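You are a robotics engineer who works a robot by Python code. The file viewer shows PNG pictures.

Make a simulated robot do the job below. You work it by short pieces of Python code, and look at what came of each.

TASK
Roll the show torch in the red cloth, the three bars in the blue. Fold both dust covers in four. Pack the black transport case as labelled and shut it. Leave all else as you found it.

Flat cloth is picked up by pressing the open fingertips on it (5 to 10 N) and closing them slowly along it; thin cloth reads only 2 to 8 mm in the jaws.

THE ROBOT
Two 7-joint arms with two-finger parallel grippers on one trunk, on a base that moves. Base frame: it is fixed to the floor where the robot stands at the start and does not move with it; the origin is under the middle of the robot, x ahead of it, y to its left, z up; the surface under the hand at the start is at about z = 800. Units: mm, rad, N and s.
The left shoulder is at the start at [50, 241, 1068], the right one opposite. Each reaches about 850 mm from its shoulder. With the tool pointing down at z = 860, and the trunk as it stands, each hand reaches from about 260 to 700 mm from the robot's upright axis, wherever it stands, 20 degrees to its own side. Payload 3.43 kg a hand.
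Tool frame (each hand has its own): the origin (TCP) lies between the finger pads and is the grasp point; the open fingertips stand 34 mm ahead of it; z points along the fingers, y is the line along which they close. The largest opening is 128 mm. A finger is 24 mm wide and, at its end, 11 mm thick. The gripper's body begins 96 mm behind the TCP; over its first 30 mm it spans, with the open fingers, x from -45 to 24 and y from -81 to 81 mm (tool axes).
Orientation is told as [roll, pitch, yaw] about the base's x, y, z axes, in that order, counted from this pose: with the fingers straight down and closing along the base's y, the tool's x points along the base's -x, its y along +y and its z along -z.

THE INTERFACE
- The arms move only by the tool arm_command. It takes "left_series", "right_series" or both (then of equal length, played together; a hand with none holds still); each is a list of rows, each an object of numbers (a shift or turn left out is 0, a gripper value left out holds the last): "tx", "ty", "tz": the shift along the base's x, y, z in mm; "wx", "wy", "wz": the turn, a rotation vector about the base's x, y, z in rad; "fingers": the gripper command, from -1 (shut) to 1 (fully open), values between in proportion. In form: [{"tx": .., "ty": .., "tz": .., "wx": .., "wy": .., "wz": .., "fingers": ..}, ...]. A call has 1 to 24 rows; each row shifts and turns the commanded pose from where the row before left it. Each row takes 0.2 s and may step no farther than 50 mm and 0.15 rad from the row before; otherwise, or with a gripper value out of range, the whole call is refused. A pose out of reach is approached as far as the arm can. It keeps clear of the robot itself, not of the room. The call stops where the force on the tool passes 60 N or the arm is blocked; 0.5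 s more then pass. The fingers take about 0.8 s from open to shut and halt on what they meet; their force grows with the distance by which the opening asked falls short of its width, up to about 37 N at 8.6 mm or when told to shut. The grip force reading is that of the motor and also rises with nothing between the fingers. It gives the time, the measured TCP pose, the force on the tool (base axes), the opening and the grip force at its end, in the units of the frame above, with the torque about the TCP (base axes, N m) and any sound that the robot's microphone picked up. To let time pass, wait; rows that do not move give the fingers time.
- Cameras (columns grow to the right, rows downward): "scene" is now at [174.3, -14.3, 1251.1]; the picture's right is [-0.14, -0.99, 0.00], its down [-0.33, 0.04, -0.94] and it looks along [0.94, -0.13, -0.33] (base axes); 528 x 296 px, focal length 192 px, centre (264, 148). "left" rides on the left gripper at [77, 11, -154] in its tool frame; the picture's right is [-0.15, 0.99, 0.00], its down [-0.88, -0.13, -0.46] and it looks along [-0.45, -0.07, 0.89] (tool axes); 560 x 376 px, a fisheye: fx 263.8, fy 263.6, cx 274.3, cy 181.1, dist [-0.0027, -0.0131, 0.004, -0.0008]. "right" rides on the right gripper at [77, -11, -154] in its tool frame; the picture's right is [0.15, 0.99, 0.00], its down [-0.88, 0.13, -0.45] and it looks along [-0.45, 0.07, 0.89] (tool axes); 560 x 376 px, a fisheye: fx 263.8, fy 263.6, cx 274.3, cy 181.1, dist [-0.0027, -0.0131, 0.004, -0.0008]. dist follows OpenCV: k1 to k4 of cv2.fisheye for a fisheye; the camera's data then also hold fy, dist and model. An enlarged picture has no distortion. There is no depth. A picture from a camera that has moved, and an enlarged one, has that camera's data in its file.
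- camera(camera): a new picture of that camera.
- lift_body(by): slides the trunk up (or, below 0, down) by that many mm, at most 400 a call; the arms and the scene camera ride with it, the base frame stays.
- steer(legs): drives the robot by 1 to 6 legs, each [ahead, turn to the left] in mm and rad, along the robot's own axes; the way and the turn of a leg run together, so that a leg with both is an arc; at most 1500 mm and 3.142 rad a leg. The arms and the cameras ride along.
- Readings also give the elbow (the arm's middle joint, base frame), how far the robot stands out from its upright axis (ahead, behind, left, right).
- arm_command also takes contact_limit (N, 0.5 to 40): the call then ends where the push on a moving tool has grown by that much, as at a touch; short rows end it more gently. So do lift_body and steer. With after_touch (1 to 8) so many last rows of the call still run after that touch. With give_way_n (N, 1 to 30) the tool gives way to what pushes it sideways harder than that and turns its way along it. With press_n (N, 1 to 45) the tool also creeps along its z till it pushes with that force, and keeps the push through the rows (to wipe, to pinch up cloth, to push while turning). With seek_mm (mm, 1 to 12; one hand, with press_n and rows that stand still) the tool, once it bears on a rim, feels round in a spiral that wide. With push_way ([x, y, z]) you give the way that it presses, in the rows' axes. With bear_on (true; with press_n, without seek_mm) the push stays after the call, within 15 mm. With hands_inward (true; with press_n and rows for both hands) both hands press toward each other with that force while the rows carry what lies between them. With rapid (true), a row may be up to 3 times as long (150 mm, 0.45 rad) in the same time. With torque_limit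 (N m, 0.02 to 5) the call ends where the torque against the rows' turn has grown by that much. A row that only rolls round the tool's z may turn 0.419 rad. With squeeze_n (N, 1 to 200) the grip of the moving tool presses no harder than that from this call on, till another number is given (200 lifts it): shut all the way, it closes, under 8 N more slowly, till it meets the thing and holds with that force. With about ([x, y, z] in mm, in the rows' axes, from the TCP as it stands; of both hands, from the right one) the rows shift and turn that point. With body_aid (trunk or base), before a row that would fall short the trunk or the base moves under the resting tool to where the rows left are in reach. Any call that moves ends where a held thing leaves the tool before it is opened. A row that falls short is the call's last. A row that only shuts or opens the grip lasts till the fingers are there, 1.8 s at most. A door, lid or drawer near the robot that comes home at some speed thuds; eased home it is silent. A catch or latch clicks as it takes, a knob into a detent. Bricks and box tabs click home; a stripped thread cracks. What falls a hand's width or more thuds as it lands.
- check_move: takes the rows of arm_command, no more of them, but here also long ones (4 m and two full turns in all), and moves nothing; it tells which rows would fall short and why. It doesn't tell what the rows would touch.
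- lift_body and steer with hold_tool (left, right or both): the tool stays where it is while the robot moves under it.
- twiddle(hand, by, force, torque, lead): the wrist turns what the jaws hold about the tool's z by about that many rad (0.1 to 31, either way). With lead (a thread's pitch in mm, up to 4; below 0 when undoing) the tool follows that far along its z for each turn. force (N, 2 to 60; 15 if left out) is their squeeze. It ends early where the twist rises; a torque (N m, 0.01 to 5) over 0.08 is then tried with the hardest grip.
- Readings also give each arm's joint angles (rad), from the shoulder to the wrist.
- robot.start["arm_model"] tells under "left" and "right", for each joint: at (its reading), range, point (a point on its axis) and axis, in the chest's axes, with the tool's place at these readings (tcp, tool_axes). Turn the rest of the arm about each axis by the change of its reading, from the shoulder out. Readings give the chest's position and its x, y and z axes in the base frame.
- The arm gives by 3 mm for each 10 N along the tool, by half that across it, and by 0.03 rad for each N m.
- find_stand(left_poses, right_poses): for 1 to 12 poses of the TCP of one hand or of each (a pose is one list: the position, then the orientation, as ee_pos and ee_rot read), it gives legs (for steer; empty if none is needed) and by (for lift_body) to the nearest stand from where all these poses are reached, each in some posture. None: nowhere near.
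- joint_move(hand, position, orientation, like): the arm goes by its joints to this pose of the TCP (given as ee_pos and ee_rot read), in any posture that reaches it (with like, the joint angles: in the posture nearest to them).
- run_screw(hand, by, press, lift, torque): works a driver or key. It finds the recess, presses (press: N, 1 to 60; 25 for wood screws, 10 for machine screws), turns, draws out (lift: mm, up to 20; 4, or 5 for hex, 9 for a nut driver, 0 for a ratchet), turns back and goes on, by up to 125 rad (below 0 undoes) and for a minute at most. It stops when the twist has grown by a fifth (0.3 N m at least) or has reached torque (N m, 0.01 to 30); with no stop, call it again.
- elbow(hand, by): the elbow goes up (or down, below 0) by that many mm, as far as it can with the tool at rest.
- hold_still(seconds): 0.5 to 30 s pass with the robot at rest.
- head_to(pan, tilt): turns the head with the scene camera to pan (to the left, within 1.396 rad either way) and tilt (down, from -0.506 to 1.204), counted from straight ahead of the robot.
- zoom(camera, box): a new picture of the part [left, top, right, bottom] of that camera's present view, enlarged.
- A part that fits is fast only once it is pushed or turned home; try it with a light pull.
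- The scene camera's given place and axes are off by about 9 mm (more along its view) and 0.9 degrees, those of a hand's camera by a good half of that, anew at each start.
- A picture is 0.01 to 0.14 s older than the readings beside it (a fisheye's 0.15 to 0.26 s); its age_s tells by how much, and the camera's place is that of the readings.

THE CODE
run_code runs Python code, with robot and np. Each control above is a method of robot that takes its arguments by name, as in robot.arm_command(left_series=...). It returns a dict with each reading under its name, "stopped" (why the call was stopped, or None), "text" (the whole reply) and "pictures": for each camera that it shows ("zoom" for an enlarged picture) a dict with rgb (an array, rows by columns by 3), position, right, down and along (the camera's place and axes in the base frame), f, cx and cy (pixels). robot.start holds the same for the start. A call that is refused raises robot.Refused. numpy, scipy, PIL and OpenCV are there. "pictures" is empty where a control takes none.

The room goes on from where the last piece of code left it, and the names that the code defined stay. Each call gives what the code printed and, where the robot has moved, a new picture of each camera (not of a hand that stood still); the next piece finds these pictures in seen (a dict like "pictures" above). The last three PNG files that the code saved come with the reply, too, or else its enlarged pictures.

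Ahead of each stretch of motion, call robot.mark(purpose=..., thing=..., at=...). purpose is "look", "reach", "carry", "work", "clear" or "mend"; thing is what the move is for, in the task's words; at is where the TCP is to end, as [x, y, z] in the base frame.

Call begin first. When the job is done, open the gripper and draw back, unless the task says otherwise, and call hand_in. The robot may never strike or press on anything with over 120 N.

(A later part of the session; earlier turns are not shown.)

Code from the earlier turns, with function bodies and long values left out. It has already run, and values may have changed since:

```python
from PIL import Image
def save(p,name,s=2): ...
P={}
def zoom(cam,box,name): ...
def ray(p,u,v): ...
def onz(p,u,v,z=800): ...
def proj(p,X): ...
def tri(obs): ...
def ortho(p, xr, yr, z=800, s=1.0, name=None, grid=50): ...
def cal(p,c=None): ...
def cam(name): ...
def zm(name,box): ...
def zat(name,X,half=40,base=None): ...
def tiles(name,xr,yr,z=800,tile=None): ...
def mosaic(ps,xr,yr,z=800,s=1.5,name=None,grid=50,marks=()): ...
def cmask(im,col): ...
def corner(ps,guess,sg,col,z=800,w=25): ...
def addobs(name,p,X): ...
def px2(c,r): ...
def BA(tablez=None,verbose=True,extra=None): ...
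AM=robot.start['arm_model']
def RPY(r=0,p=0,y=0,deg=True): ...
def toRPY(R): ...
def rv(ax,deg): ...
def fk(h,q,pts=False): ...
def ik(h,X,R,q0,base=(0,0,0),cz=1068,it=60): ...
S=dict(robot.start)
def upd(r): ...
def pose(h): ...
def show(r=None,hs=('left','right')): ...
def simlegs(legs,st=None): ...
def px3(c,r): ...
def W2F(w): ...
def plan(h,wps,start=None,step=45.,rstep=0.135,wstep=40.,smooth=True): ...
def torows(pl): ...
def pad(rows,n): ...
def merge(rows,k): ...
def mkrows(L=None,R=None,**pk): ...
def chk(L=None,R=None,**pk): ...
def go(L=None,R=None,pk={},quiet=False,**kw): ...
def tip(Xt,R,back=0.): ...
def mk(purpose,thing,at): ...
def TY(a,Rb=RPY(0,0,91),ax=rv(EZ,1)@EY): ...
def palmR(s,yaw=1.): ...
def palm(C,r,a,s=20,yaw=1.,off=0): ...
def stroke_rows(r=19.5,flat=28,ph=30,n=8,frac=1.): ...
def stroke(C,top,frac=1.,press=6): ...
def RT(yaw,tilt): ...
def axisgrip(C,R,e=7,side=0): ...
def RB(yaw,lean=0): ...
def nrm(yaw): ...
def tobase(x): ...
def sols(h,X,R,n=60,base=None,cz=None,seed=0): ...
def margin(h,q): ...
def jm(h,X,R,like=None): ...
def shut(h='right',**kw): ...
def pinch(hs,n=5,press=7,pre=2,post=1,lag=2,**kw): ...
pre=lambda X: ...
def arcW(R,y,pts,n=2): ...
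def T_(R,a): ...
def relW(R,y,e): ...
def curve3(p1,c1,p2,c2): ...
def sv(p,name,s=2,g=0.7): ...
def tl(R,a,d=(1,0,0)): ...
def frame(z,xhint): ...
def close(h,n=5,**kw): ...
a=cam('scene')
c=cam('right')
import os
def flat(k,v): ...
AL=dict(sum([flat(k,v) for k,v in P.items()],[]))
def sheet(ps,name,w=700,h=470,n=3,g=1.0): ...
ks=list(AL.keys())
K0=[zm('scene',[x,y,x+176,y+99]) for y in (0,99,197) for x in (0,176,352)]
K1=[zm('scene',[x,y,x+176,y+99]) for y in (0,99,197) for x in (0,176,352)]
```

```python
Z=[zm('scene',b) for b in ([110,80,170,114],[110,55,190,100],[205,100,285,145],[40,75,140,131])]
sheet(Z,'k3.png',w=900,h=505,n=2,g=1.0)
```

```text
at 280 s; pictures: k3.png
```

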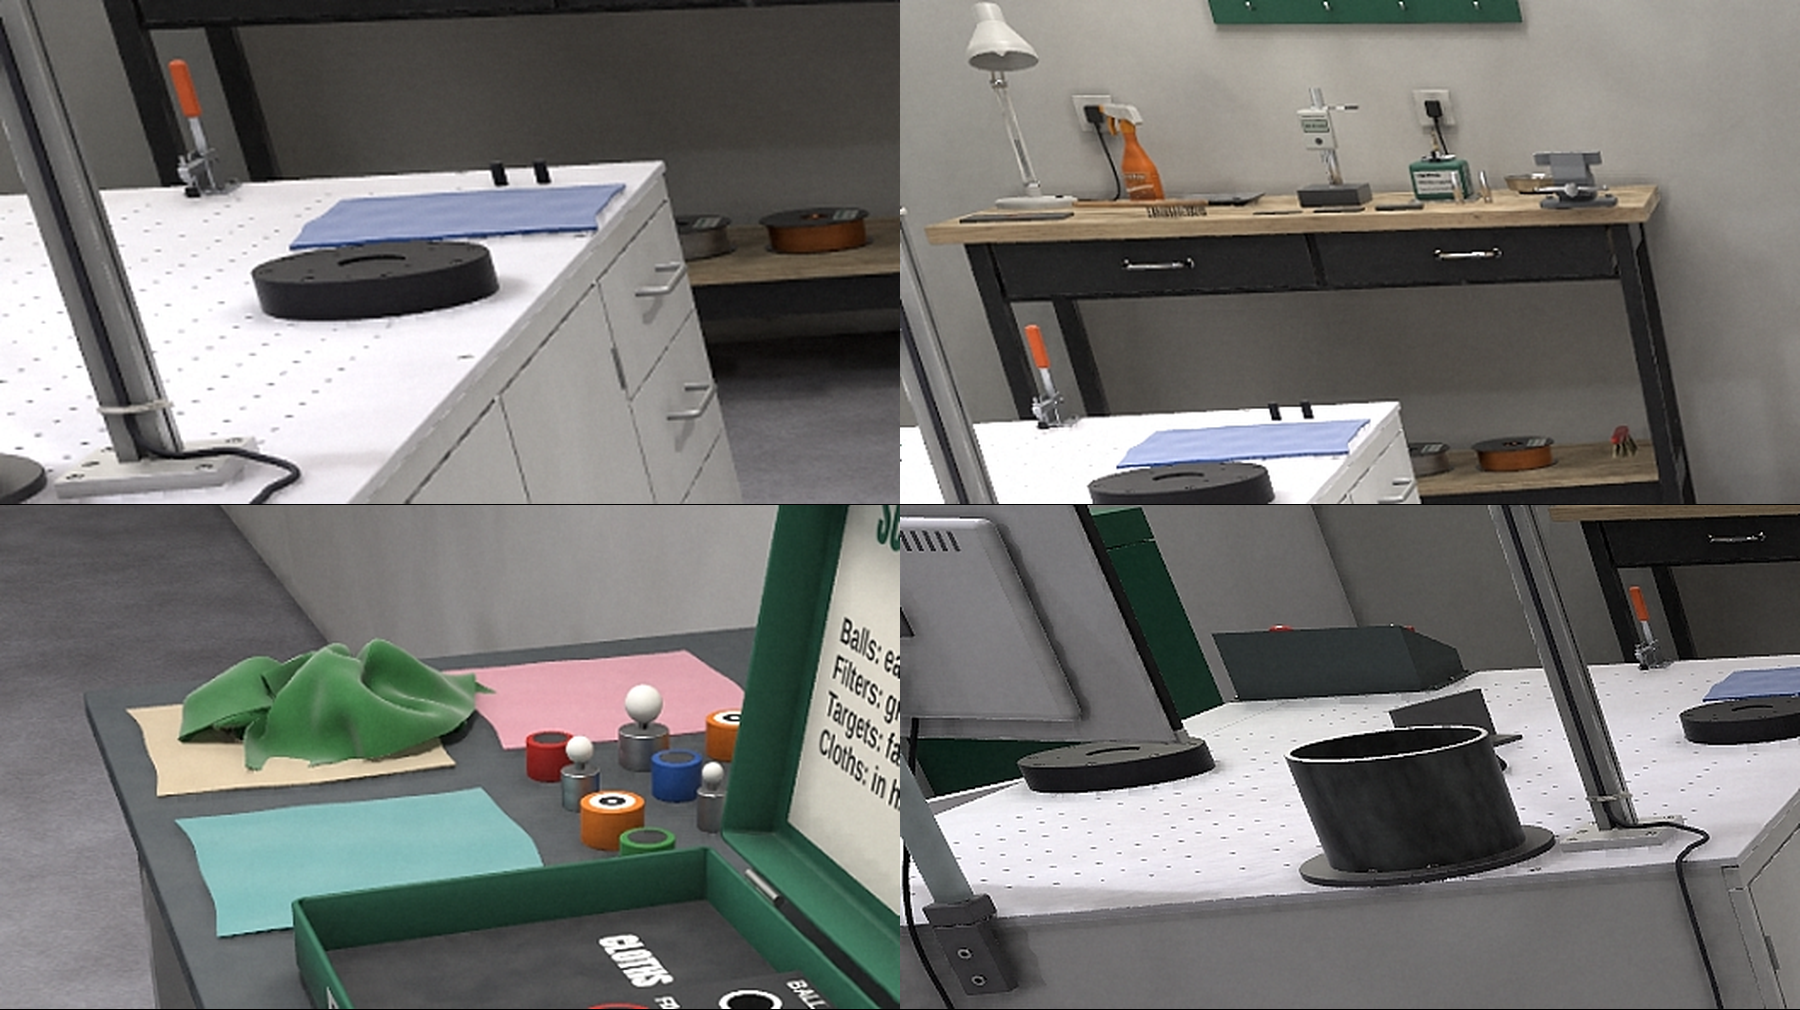

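```python
g=cal(P['g2'])
for z_ in (800,830,860): print(onz(g,383,203,z_))
im=np.asarray(P['g2']['rgb'])[::-1,::-1]
Image.fromarray((255*(im/255.)**0.6).astype(np.uint8)).resize((1400,1400),Image.LANCZOS).save('k4.png')
print(P['g2']['f'],P['g2']['along'],P['h1']['f'],P['h1']['along'])
```

```text
[718.10274475 272.48769964 800.        ]
[664.67033283 402.89692583 830.        ]
[611.23792091 533.30615202 860.        ]
652.8 [ 0.4906 -0.8656  0.1009] 775.6 [ 0.4906 -0.8656  0.1009]
at 280 s; pictures: k4.png
```

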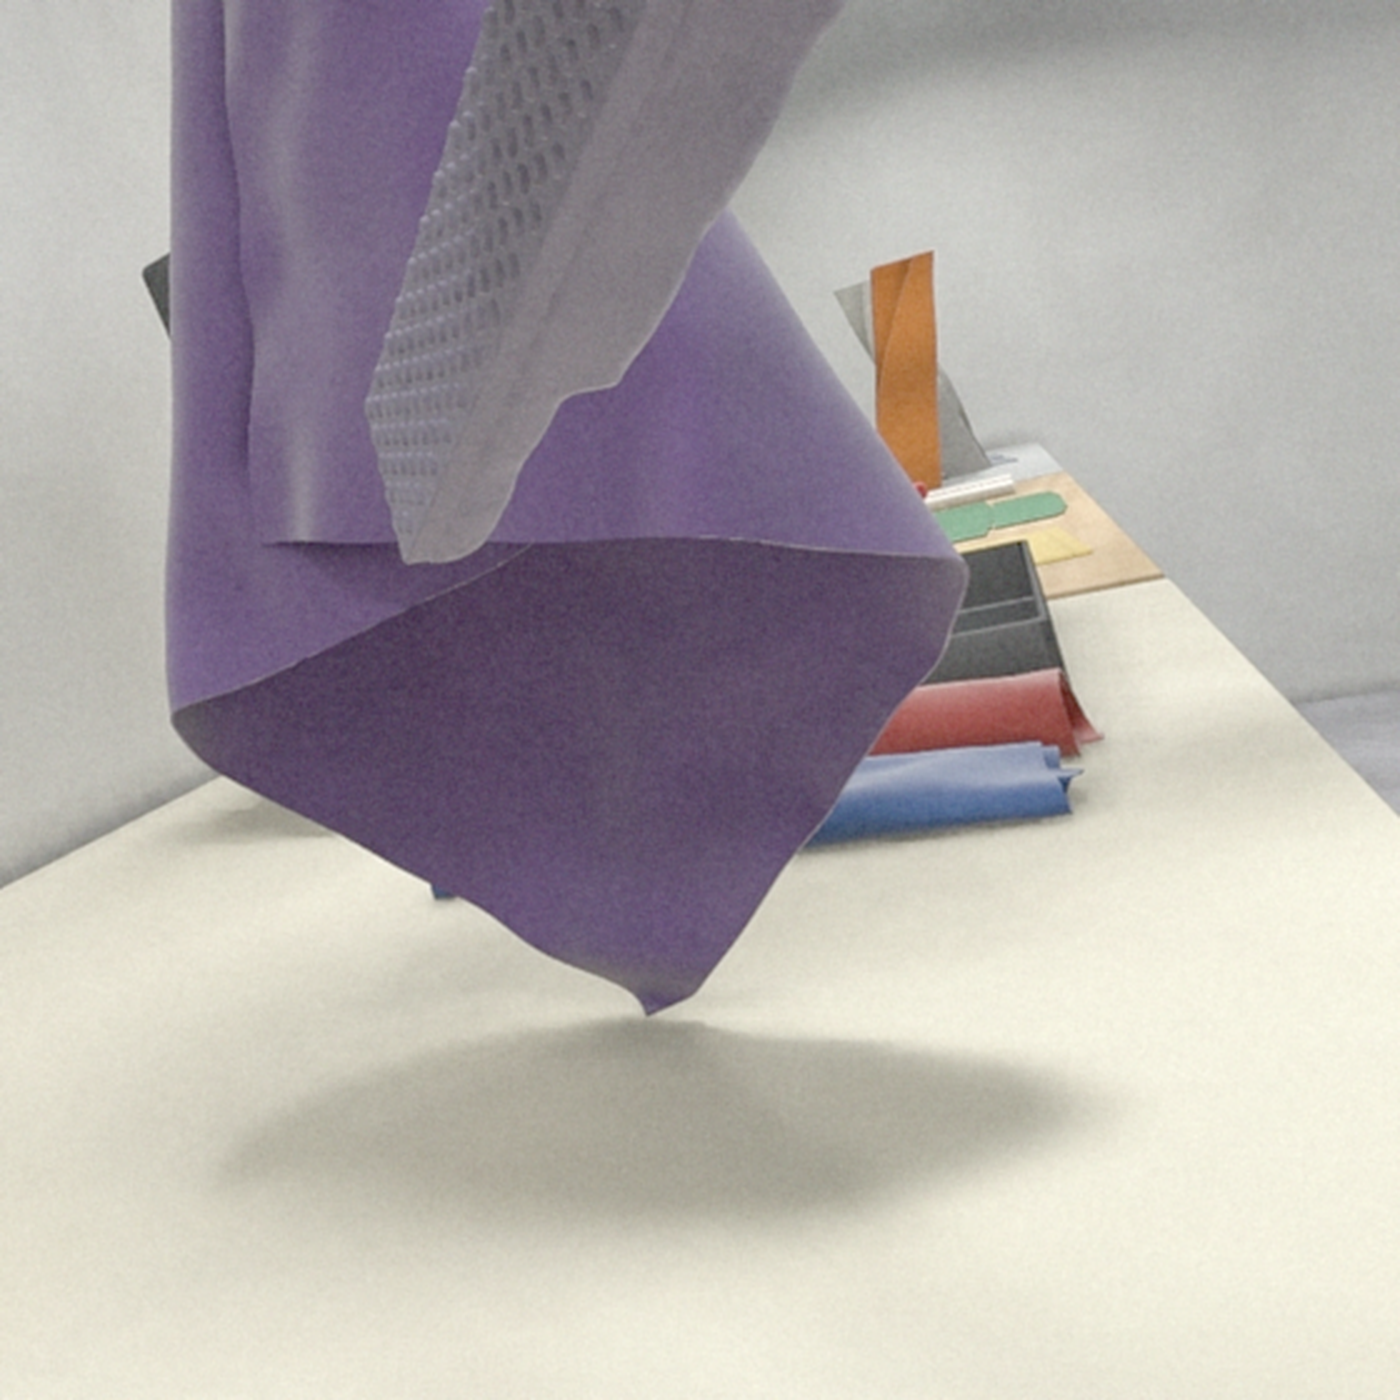

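```python
g=cal(P['h1'])
def rot2(u,v): return 560-u/2,560-v/2
def ony(p,u,v,y):
    o,d=ray(p,u,v); return o+d*(y-o[1])/d[1]
for nm,uv in dict(S=(245,435),near=(922,437),far=(150,600),Q=(577,888),cross=(525,422)).items():
    print(nm,[np.round(ony(g,*rot2(*uv),y)) for y in (540,570,600,630)])
XR,RRn=pose('right'); tipR=XR+34*RRn[:,2]; print(tipR)
a_=cal(a); c_=cal(c)
print('Q',tri([(g,*rot2(577,888)),(c_,302/2,243/2)]))
print('near',tri([(g,*rot2(922,437)),(c_,352/2,116/2),(a_,590/2,545/2)]))
for ang,dx in ((45,(0,0,0)),(45,(-30,0,0)),(60,(-30,-20,0))):
    Rn=rv([0,0,1],ang)@RRn
    chk(R=[(tip(tipR+np.array(dx),Rn),Rn,0,12)])
```

```text
S [array([640., 540., 980.]), array([626., 570., 979.]), array([612., 600., 979.]), array([597., 630., 979.])]
near [array([438., 540., 932.]), array([436., 570., 934.]), array([434., 600., 937.]), array([433., 630., 939.])]
far [array([693., 540., 931.]), array([676., 570., 933.]), array([658., 600., 936.]), array([641., 630., 939.])]
Q [array([568., 540., 817.]), array([559., 570., 826.]), array([549., 600., 836.]), array([539., 630., 846.])]
cross [array([545., 540., 961.]), array([536., 570., 962.]), array([528., 600., 963.]), array([519., 630., 964.])]
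[ 531.15689142  569.68444045 1340.54983686]
Q (array([587.47177616, 497.26189881, 803.17928251]), [4.8, 4.8])
near (array([438.44897179, 539.51130111, 933.13103052]), [1.6, 6.7, 6.8])
12 rows (x1): right hand would fall short: row 3, 4, 5, 6, 7, 8, 9, 10, 11, 12 (row 3: joint 6 at its end (1 is at the shoulder); short by 1.0 mm and 0.07 rad; no clear posture reaches the last pose from here; it does with the base 200.0 mm ahead and 0.0 to the left; with body_aid the robot looks for a place from which the rows are in reach)
12 rows (x1): right hand would fall short: row 4, 5, 6, 7, 8, 9, 10, 11, 12 (row 4: joint 6 at its end (1 is at the shoulder); short by 2.0 mm and 0.07 rad; no clear posture reaches the last pose from here; it does with the base 200.0 mm ahead and 0.0 to the left; it does with the tool turned by [0.314, -0.349, -0.244] rad about the base axes; with body_aid the robot looks for a place from which the rows are in reach)
12 rows (x1): right hand would fall short: row 3, 4, 5, 6, 7, 8, 9, 10, 11, 12 (row 3: the arm would meet the robot's body; short by 2.0 mm and 0.087 rad; no clear posture reaches the last pose from here; it does with the base 200.0 mm ahead and 0.0 to the left; with body_aid the robot looks for a place from which the rows are in reach)
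at 280 s; pictures: scene
```

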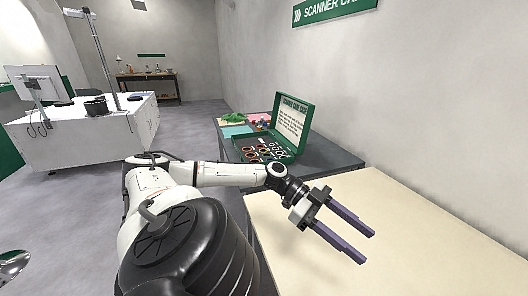

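```python
print(np.round(AM['left']['range'],2).tolist()); print(np.round(AM['right']['range'],2).tolist())
base=S['robot x, y, heading']
def marg(h,q):
    lo,hi=np.array(AM[h]['range']).T; return np.minimum(q-lo,hi-q).min()
def track(h,Xs,Rs,q0=None,cz=None,base=None):
    q=np.array(S[h+'_joint angles'] if q0 is None else q0); worst=0; 
    for X,R in zip(Xs,Rs):
        q,e1,e2=ik(h,X,R,q,base or S['robot x, y, heading'],cz or S['chest position'][2],it=30); worst=max(worst,e1,e2*3)
    return q,worst
for cz in (1208,1228):
  for dz in (0,-60,-100):
    for dx,dy in ((0,0),(-50,0),(-50,60),(0,60),(-90,40)):
        out=[]
        for ang in (15,30,45,60):
            Rn=rv([0,0,1],ang)@RRn
            Xs,Rs,_=plan('right',[(tip(tipR+np.array([dx,dy,dz]),Rn),Rn,0,5)])
            q,w=track('right',Xs[1:],Rs[1:],cz=cz); out.append(round(w,1))
        print(cz,dz,dx,dy,out)
```

```text
[[-1.15, 2.97], [-0.4, 2.57], [-2.57, 2.57], [0.03, 2.51], [-2.86, 2.86], [-2.01, 2.01], [-3.0, 3.0]]
[[-1.15, 2.97], [-0.4, 2.57], [-2.57, 2.57], [0.03, 2.51], [-2.86, 2.86], [-2.01, 2.01], [-3.0, 3.0]]
1208 0 0 0 [np.float64(9.4), np.float64(28.5), np.float64(47.4), np.float64(65.0)]
1208 0 -50 0 [np.float64(0.2), np.float64(7.7), np.float64(27.0), np.float64(45.4)]
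1208 0 -50 60 [np.float64(0.2), np.float64(16.7), np.float64(35.8), np.float64(54.3)]
1208 0 0 60 [np.float64(23.3), np.float64(40.0), np.float64(58.3), np.float64(75.9)]
1208 0 -90 40 [np.float64(0.0), np.float64(0.1), np.float64(16.8), np.float64(35.8)]
1208 -60 0 0 [np.float64(0.2), np.float64(6.5), np.float64(25.7), np.float64(43.4)]
1208 -60 -50 0 [np.float64(0.0), np.float64(0.0), np.float64(4.3), np.float64(22.7)]
1208 -60 -50 60 [np.float64(0.0), np.float64(0.1), np.float64(13.9), np.float64(32.7)]
1208 -60 0 60 [np.float64(0.2), np.float64(19.5), np.float64(38.3), np.float64(55.4)]
1208 -60 -90 40 [np.float64(0.1), np.float64(0.0), np.float64(0.0), np.float64(13.1)]
1208 -100 0 0 [np.float64(0.0), np.float64(0.1), np.float64(12.6), np.float64(30.4)]
1208 -100 -50 0 [np.float64(0.1), np.float64(0.1), np.float64(0.0), np.float64(8.7)]
1208 -100 -50 60 [np.float64(0.1), np.float64(0.0), np.float64(1.7), np.float64(20.8)]
1208 -100 0 60 [np.float64(0.0), np.float64(8.2), np.float64(27.1), np.float64(45.1)]
1208 -100 -90 40 [np.float64(0.2), np.float64(0.1), np.float64(0.0), np.float64(0.2)]
1228 0 0 0 [np.float64(1.6), np.float64(20.9), np.float64(39.9), np.float64(57.6)]
1228 0 -50 0 [np.float64(0.2), np.float64(0.2), np.float64(19.2), np.float64(37.6)]
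1228 0 -50 60 [np.float64(0.1), np.float64(8.9), np.float64(28.2), np.float64(46.8)]
1228 0 0 60 [np.float64(29.9), np.float64(32.8), np.float64(51.1), np.float64(68.8)]
1228 0 -90 40 [np.float64(0.2), np.float64(0.1), np.float64(9.0), np.float64(28.0)]
1228 -60 0 0 [np.float64(0.2), np.float64(0.2), np.float64(19.0), np.float64(36.8)]
1228 -60 -50 0 [np.float64(0.0), np.float64(0.2), np.float64(0.1), np.float64(15.6)]
1228 -60 -50 60 [np.float64(0.2), np.float64(0.1), np.float64(7.6), np.float64(26.0)]
1228 -60 0 60 [np.float64(0.1), np.float64(50.6), np.float64(32.5), np.float64(50.5)]
1228 -60 -90 40 [np.float64(0.0), np.float64(0.0), np.float64(0.2), np.float64(5.9)]
1228 -100 0 0 [np.float64(0.0), np.float64(0.2), np.float64(6.6), np.float64(24.3)]
1228 -100 -50 0 [np.float64(0.0), np.float64(0.0), np.float64(0.2), np.float64(2.1)]
1228 -100 -50 60 [np.float64(0.0), np.float64(0.0), np.float64(0.2), np.float64(15.6)]
1228 -100 0 60 [np.float64(0.2), np.float64(1.8), np.float64(22.2), np.float64(40.3)]
1228 -100 -90 40 [np.float64(0.0), np.float64(0.0), np.float64(0.0), np.float64(0.2)]
at 280 s; pictures: none, as the robot has not moved
```

```python
def LD(az,down,roll=0):
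    z=np.array([np.cos(np.radians(az))*np.cos(np.radians(down)),np.sin(np.radians(az))*np.cos(np.radians(down)),-np.sin(np.radians(down))])
    return rv(z,roll)@frame(z,[0,0,-1])
tR2=tipR+np.array([-70,0,0]); R2=rv([0,0,1],25)@RRn
chk(R=[(tip(tR2,R2),R2,0,10)])
Sx=tR2+rv([0,0,1],25)@(np.array([615,595,979])-tipR); print(Sx)
for az in (220,230,240,250):
    for dn in (5,20):
        R=LD(az,dn); print(az,dn,end=' ')
        chk(L=[(tip(Sx+[0,0,15],R,back=0)-R[:,2]*110,R,40),(tip(Sx+[0,0,15],R)+R[:,2]*25,R,40)])
```

```text
10 rows (x1): every row is in reach
[526.44573584 628.06175801 979.        ]
220 5 15 rows (x1): left hand would fall short: row 4, 5, 6, 7, 8, 9, 10, 11, 12 (row 4: joint 3, 5 at its end (1 is at the shoulder); short by 16.0 mm and 0.105 rad; another posture of the arm reaches the last pose; with body_aid the robot looks for a place from which the rows are in reach)
220 20 14 rows (x1): left hand would fall short: row 10, 11 (row 10: joint 6 at its end (1 is at the shoulder); short by 16.0 mm and 0.122 rad; another posture of the arm reaches the last pose; with body_aid the robot looks for a place from which the rows are in reach)
230 5 13 rows (x1): left hand would fall short: row 4, 5, 6, 7, 8, 9, 10 (row 4: joint 3, 5 at its end (1 is at the shoulder); short by 18.0 mm and 0.122 rad; another posture of the arm reaches the last pose; with body_aid the robot looks for a place from which the rows are in reach)
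230 20 13 rows (x1): left hand would fall short: row 10 (row 10: joint 5, 6 at its end (1 is at the shoulder); short by 7.0 mm and 0.052 rad; another posture of the arm reaches the last pose; with body_aid the robot looks for a place from which the rows are in reach)
240 5 12 rows (x1): left hand would fall short: row 4, 5, 6, 7, 8, 9 (row 4: joint 3, 5 at its end (1 is at the shoulder); short by 18.0 mm and 0.14 rad; another posture of the arm reaches the last pose; with body_aid the robot looks for a place from which the rows are in reach)
240 20 12 rows (x1): every row is in reach
250 5 11 rows (x1): left hand would fall short: row 4, 5, 6, 7, 8 (row 4: joint 3, 5 at its end (1 is at the shoulder); short by 15.0 mm and 0.105 rad; another posture of the arm reaches the last pose; with body_aid the robot looks for a place from which the rows are in reach)
250 20 11 rows (x1): every row is in reach
at 280 s; pictures: scene
```

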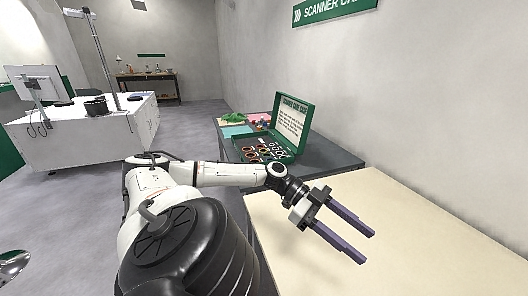

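```python
RLa=LD(242,20); XL=tip(Sx+[0,0,15],RLa)-RLa[:,2]*120
mk('reach','second corner of the dust cover',XL)
upd(robot.head_to(pan=0.45,tilt=0.9))
if chk(L=[(XL,RLa,50,12)],R=[(tip(tR2,R2),R2,0,12)]):
    go(L=[(XL,RLa,50,12),(None,None,None,3)],R=[(tip(tR2,R2),R2,0,12)])
def up(p,name,s=2,g=0.65):
    im=np.asarray(p['rgb'])[::-1,::-1]
    Image.fromarray((255*(im/255.)**g).astype(np.uint8)).resize((im.shape[1]*s,im.shape[0]*s),Image.LANCZOS).save(name)
P['i0']=cam('scene'); P['i1']=zat('left',Sx,90); P['i2']=zat('scene',Sx,55)
up(P['i1'],'i1.png'); sv(P['i2'],'i2.png',2,0.65)
```

```text
12 rows (x1): every row is in reach
  > left joints allow a turn about the tool's z of: [1.222, -4.887]
  > right joints allow a turn about the tool's z of: [2.443, -3.665]
left [ 594.2  756.1 1046.6] rpy [   0.   -70.1 -117.9] F [-1.0, 3.5, -0.8] w 51.3 g 0.1 q [ 1.41  0.95 -1.58  0.95  2.73 -1.84 -1.86] el [402.0, 972.0, 1177.0]
right [ 470.5  556.7 1370.3] rpy [27.4  5.8 24.2] F [-0.7, 1.5, 1.0] w 1.9 g 36.8 q [ 2.26 -0.1  -1.37  0.65  2.48 -2.    0.68] el [352.0, 301.0, 1406.0]
t 285.2 base [96.9, 527.9, -0.141] chest z 1208.3
at 286 s; pictures: scene, right, left, i1.png, i2.png
```

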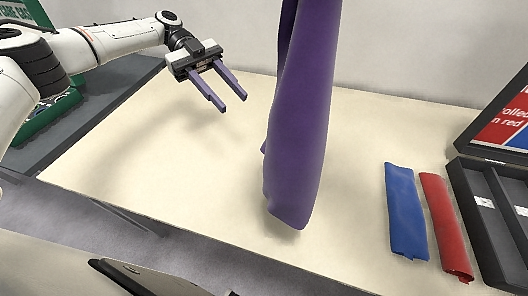

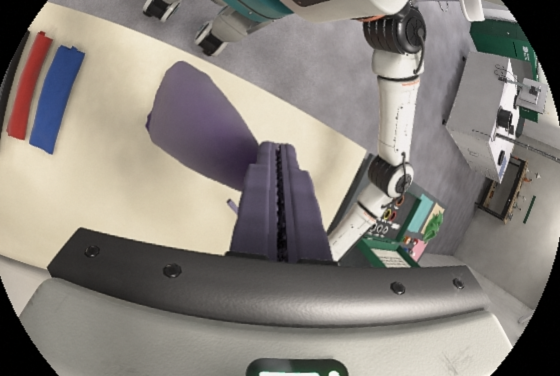

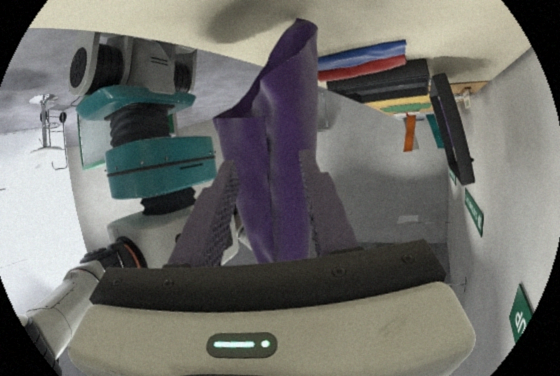

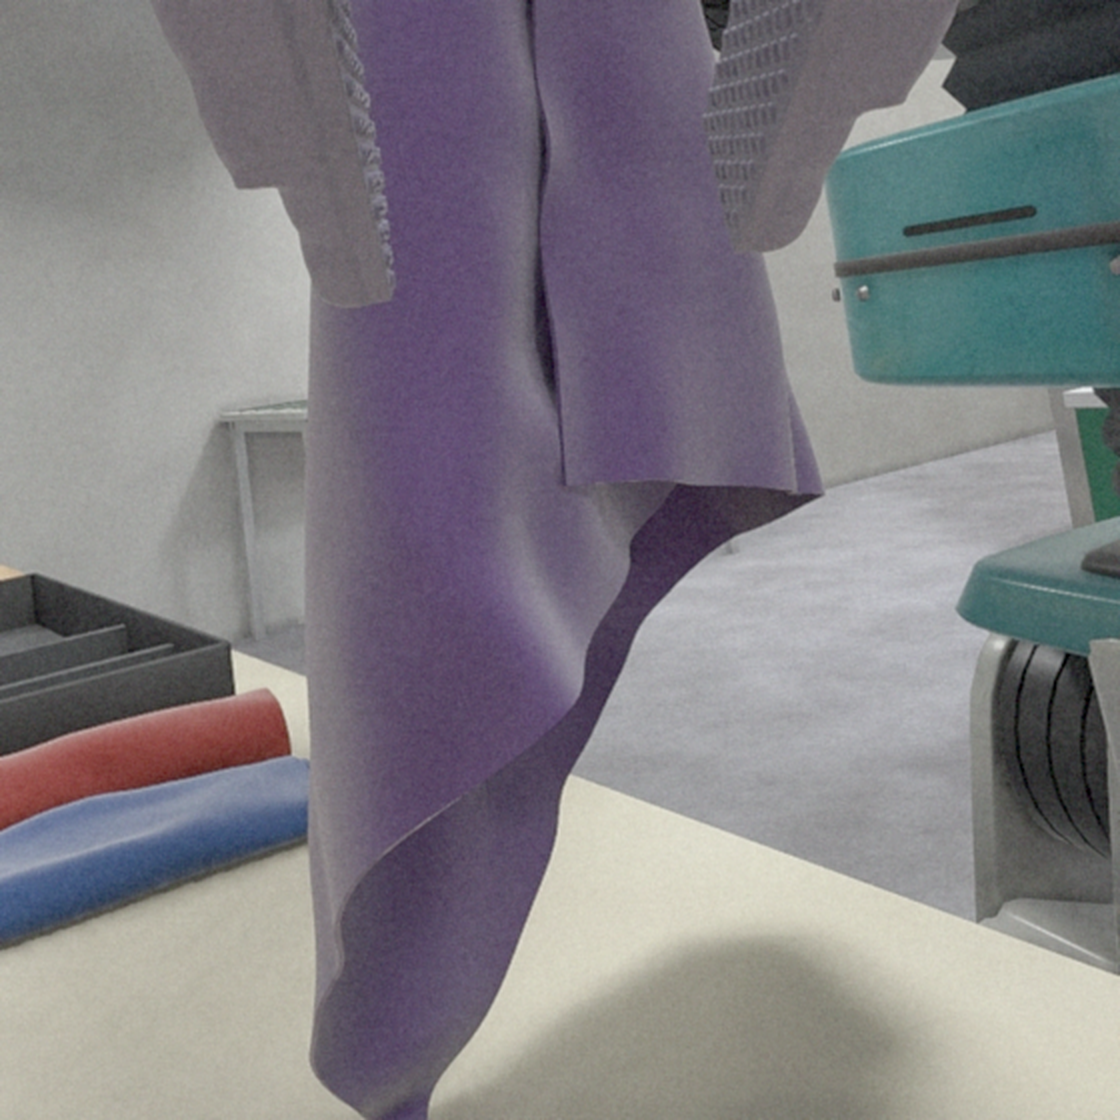

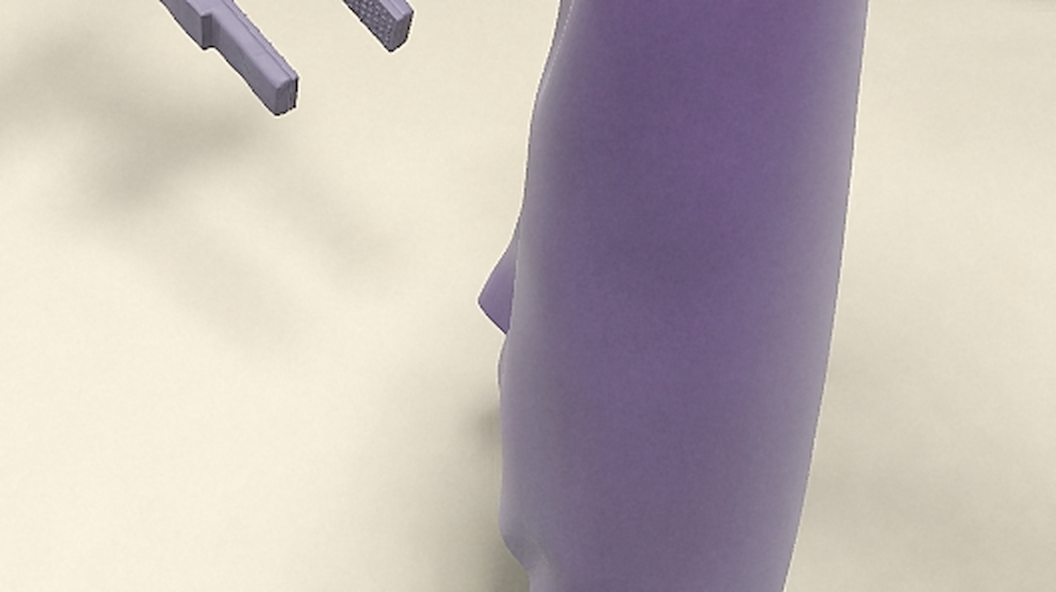

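```python
P['i3']=zm('left',[420,40,530,150]); up(P['i3'],'i3.png')
P['i4']=zm('left',[225,75,305,155]); up(P['i4'],'i4.png',g=0.55)
g=cal(P['i1'])
print(tri([(g,*rot2(565,487)),(cal(P['i2']),478/2,300/2)]))
o,d=ray(g,*rot2(565,487)); print(o,d,[np.round(o+d*t) for t in (250,280,300,320,350)])
print([np.round(proj(cal(P['i2']),o+d*t)*2) for t in (250,280,300,320,350)])
```

```text
(array([525.94263033, 644.86112142, 978.0846918 ]), [6.9, 6.9])
[ 693.91187517  908.53295047 1021.34164573] [-0.51587955 -0.84703207 -0.12808185] [array([565., 697., 989.]), array([549., 671., 985.]), array([539., 654., 983.]), array([529., 637., 980.]), array([513., 612., 977.])]
[array([408., 181.]), array([450., 224.]), array([479., 254.]), array([508., 285.]), array([555., 333.])]
at 288 s; pictures: i3.png, i4.png
```

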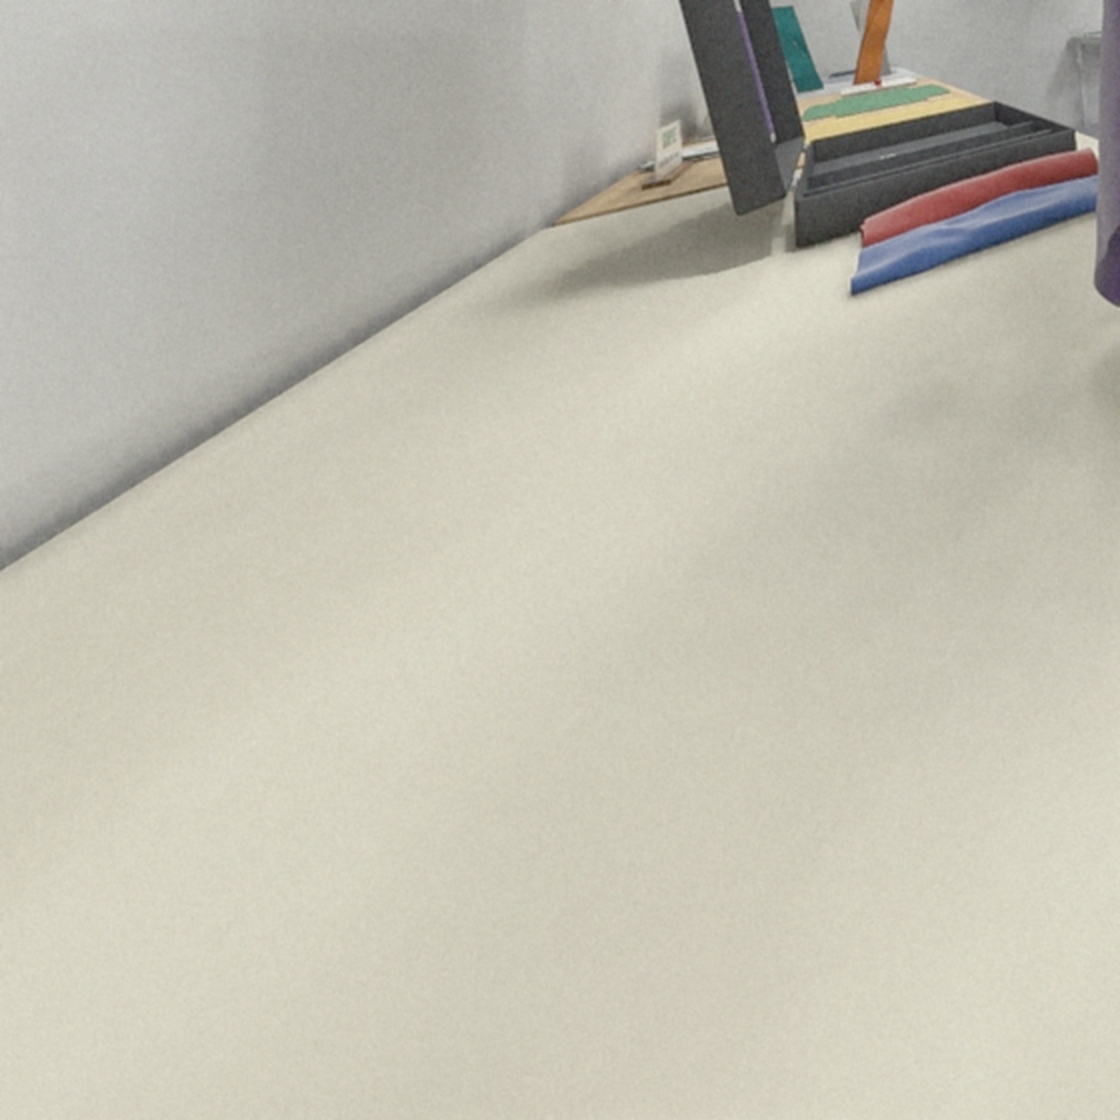

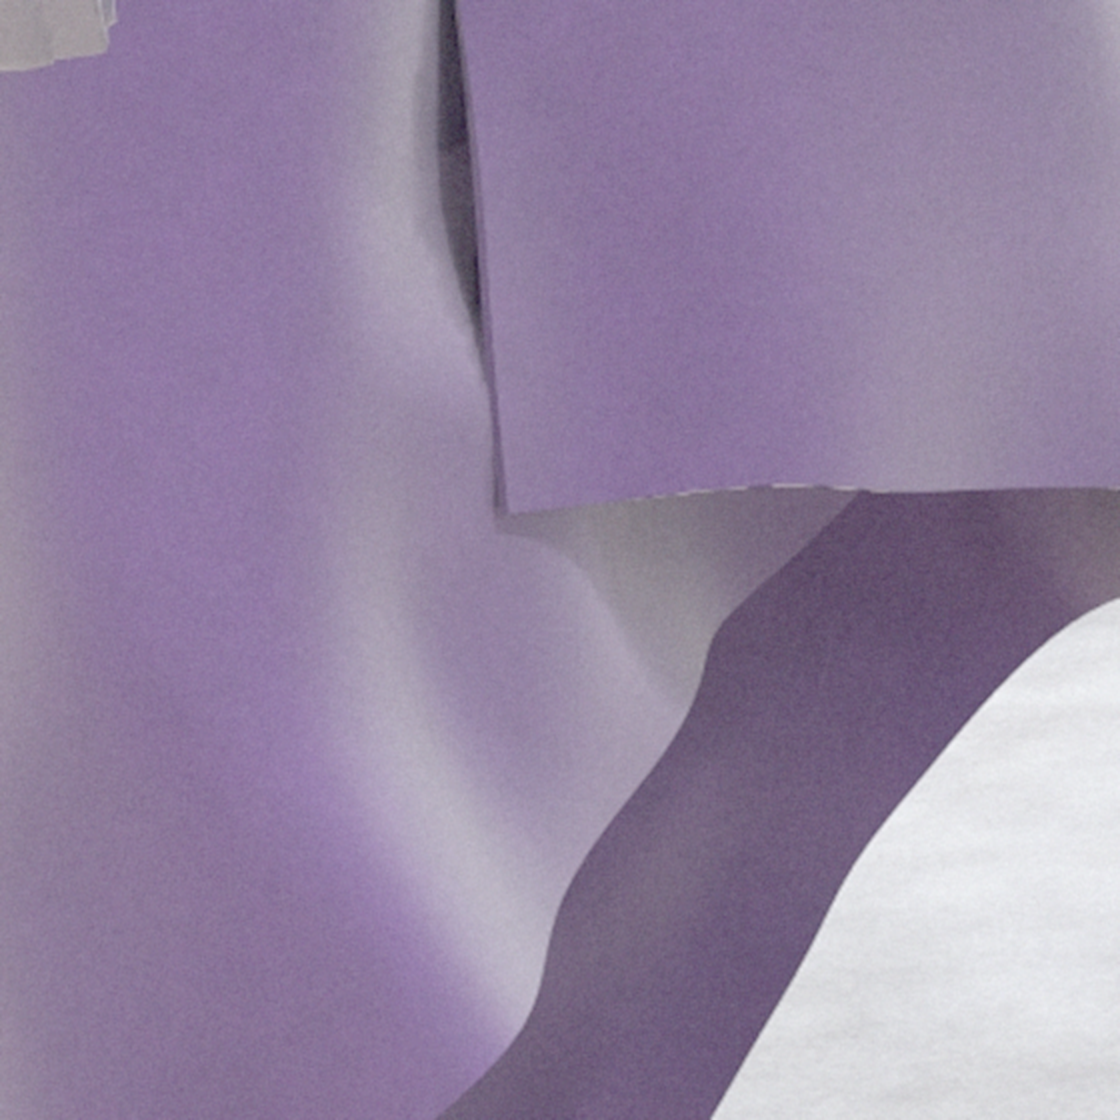

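```python
def moved(p,Rz,t0,t1):
    q=dict(p); q['position']=t1+Rz@(np.array(p['position'])-t0)
    for k in ('right','down','along'): q[k]=Rz@np.array(p[k])
    return q
g0=moved(cal(P['h1']),rv([0,0,1],25),tipR,tR2); g1=cal(P['i1']); g4=cal(P['i4'])
print('S',tri([(g0,*rot2(245,435)),(g4,*rot2(510,513))]))
print('cross',tri([(g0,*rot2(525,422)),(g1,*rot2(677,484))]))
print('near',tri([(g0,*rot2(922,437)),(g1,*rot2(822,494))]))
print('far',tri([(g0,*rot2(150,600)),(g1,*rot2(340,930))]))
print('bulge',tri([(g1,*rot2(575,705)),(cal(P['i2']),478/2,300/2)]))
XL,RL_=pose('left'); print(XL+34*RL_[:,2],RL_.T)
```

```text
S (array([525.36305752, 627.65835854, 979.0358657 ]), [0.1, 0.1])
cross (array([457.32666533, 581.4238016 , 964.15827465]), [1.7, 1.7])
near (array([368.04992098, 541.27288139, 939.98658114]), [4.6, 4.6])
far (array([592.95454435, 636.32030846, 920.94485915]), [13.5, 13.5])
bulge (array([546.29482989, 658.16313945, 940.63785276]), [0.1, 0.1])
[ 579.2357033   727.8549045  1035.01188519] [[ 1.59560420e-01  3.01170138e-01 -9.40126066e-01]
 [ 8.83645431e-01 -4.68156760e-01 -5.55111512e-17]
 [-4.40126373e-01 -8.30738103e-01 -3.40826906e-01]]
at 288 s; pictures: none, as the robot has not moved
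```

```python
Sx=np.array([525.4,627.7,979.]); yL=RL_[:,1]; zL=RL_[:,2]
Ct=Sx+[0,0,16]-11*yL
mk('reach','second corner of the dust cover',tip(Ct+25*zL,RL_))
go(L=[(tip(Ct-50*zL-4*yL,RL_),RL_,36,3),(tip(Ct-10*zL,RL_),RL_,36,4),(None,None,None,1)])
P['j1']=zat('left',Sx+[0,0,10],60); up(P['j1'],'j1.png',g=0.55); P['j2']=zat('scene',Sx,40); sv(P['j2'],'j2.png',2,0.65)
```

```text
> left joints allow a turn about the tool's z of: [1.396, -4.887]
left [ 534.7  668.9 1009.8] rpy [-1.000e-01 -7.010e+01 -1.182e+02] F [-0.2, 4.1, -1.2] w 36.1 g 0.1 q [ 1.22  1.04 -1.43  1.42  2.65 -1.48 -1.74] el [375.0, 992.0, 1150.0]
t 289.9 base [97.0, 527.9, -0.141] chest z 1208.0
at 291 s; pictures: scene, left, j1.png, j2.png
```

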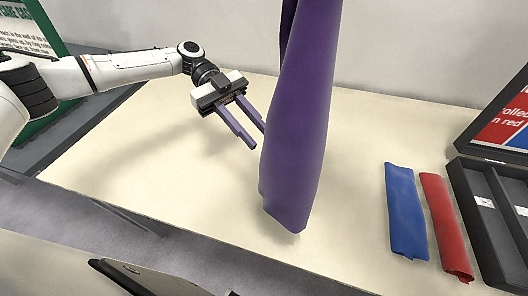

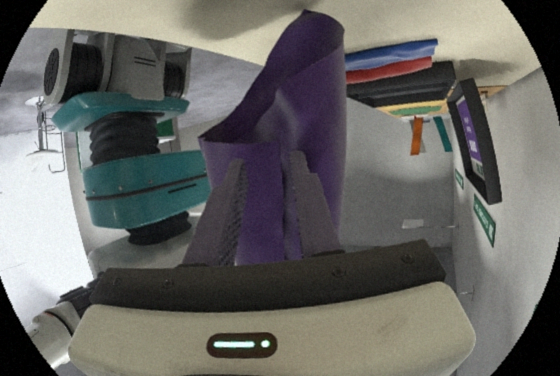

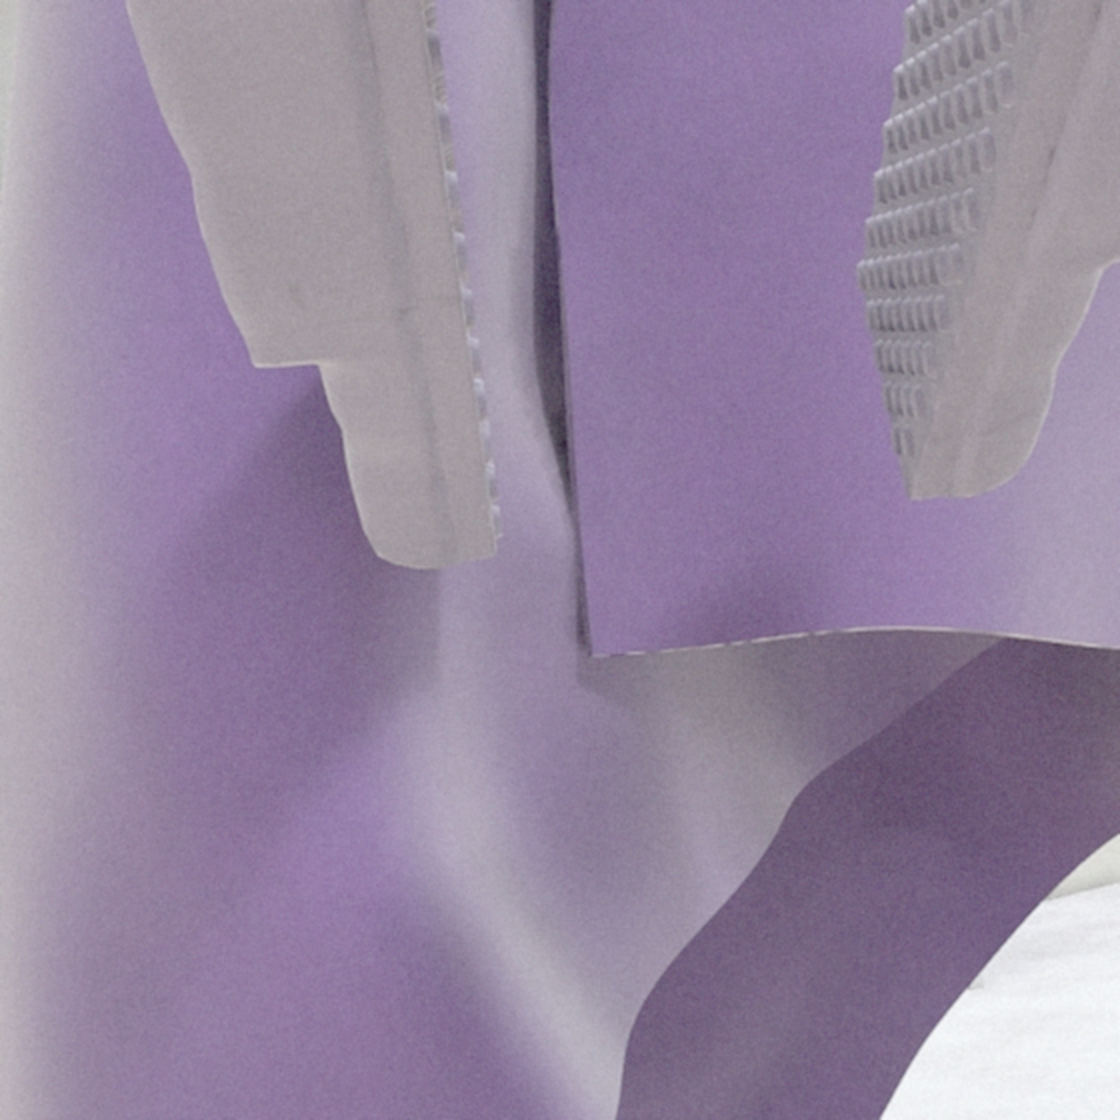

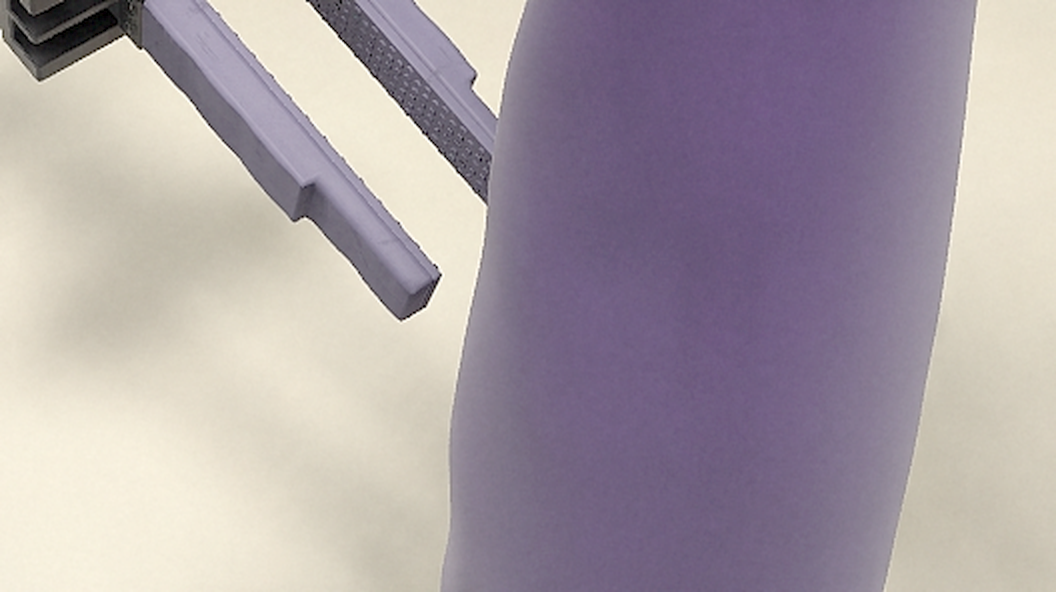

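```python
def rel(h,X):
    Xh,Rh=pose(h); return Rh.T@(np.array(X)-Xh)
o,d=ray(cal(P['j1']),*rot2(592,655)); print([ (np.round(o+d*t),np.round(rel('left',o+d*t))) for t in (205,215,225,235,245)])
go(L=[(tip(Ct+18*zL+1*yL,RL_),RL_,36,3),(None,None,None,1)])
P['j3']=zat('left',Sx+[0,0,10],60); up(P['j3'],'j3.png',g=0.55)
```

```text
[(array([533., 643., 978.]), array([21., 11., 33.])), (array([528., 634., 978.]), array([18., 11., 42.])), (array([524., 626., 978.]), array([15., 11., 52.])), (array([519., 617., 978.]), array([12., 10., 61.])), (array([514., 608., 977.]), array([ 9., 10., 71.]))]
  > left joints allow a turn about the tool's z of: [1.396, -4.887]
left [ 523.2  646.1 1000.8] rpy [-1.000e-01 -7.010e+01 -1.178e+02] F [0.8, 2.8, -1.3] w 36.1 g 0.1 q [ 1.18  1.04 -1.43  1.5   2.64 -1.4  -1.72] el [374.0, 992.0, 1145.0]
t 292.6 base [97.0, 527.9, -0.141] chest z 1208.0
at 293 s; pictures: scene, left, j3.png
```

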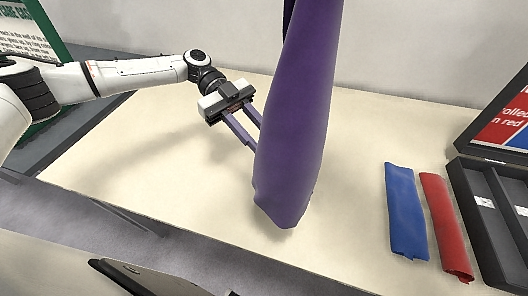

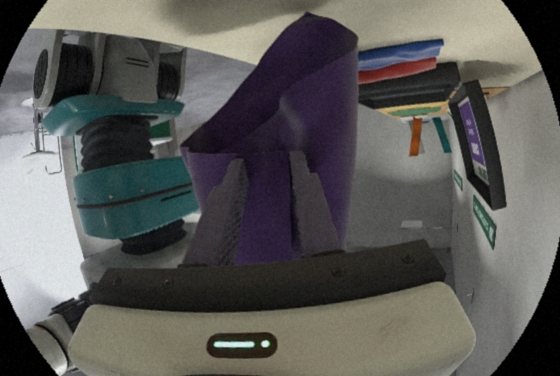

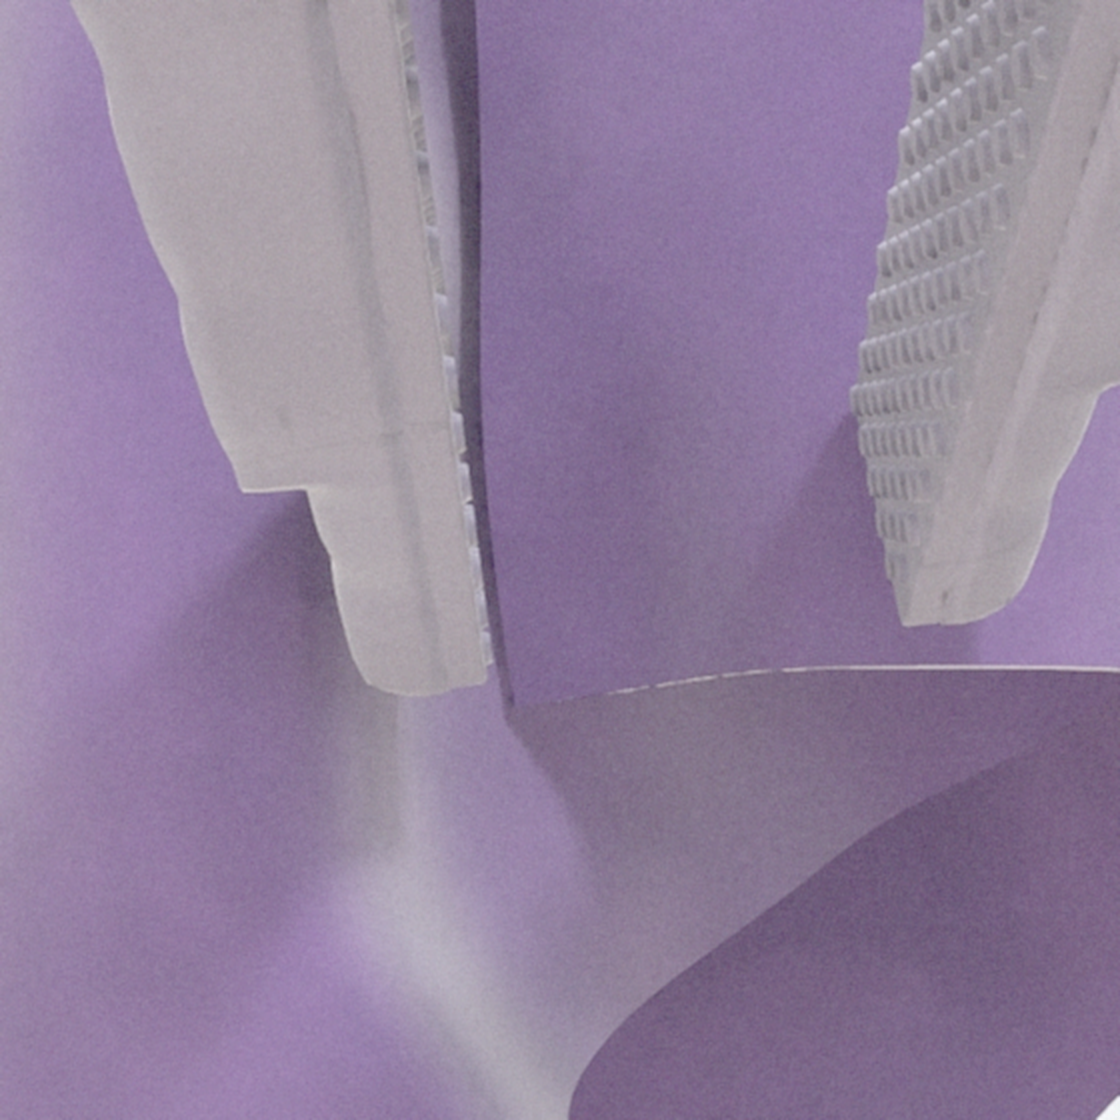

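```python
o,d=ray(cal(P['j3']),*rot2(512,707)); tR=pose('right')[0]+34*pose('right')[1][:,2]
for t in (190,200,210,220,230,240): X=o+d*t; print(np.round(X,1),np.round(rel('left',X),1),round(np.linalg.norm(X-tR),1))
print(np.linalg.norm(Sx-tR))
P['j4']=zm('scene',[200,70,340,149]); sv(P['j4'],'j4.png',2,0.65)
P['j5']=zm('left',[160,0,380,220]); up(P['j5'],'j5.png',g=0.55)
P['j6']=zm('right',[120,40,300,220]); sv(P['j6'],'j6.png',2,0.65)
```

```text
[533.9 630.8 976.6] [19.8 16.6 16.3] 376.1
[529.2 621.9 976.7] [16.3 16.6 25.7] 373.8
[524.5 613.1 976.7] [12.9 16.6 35.1] 371.8
[519.8 604.2 976.8] [ 9.4 16.6 44.4] 370.1
[515.1 595.4 976.8] [ 6.  16.6 53.8] 368.6
[510.5 586.6 976.9] [ 2.5 16.6 63.2] 367.4
371.71101402458436
at 295 s; pictures: j4.png, j5.png, j6.png
```

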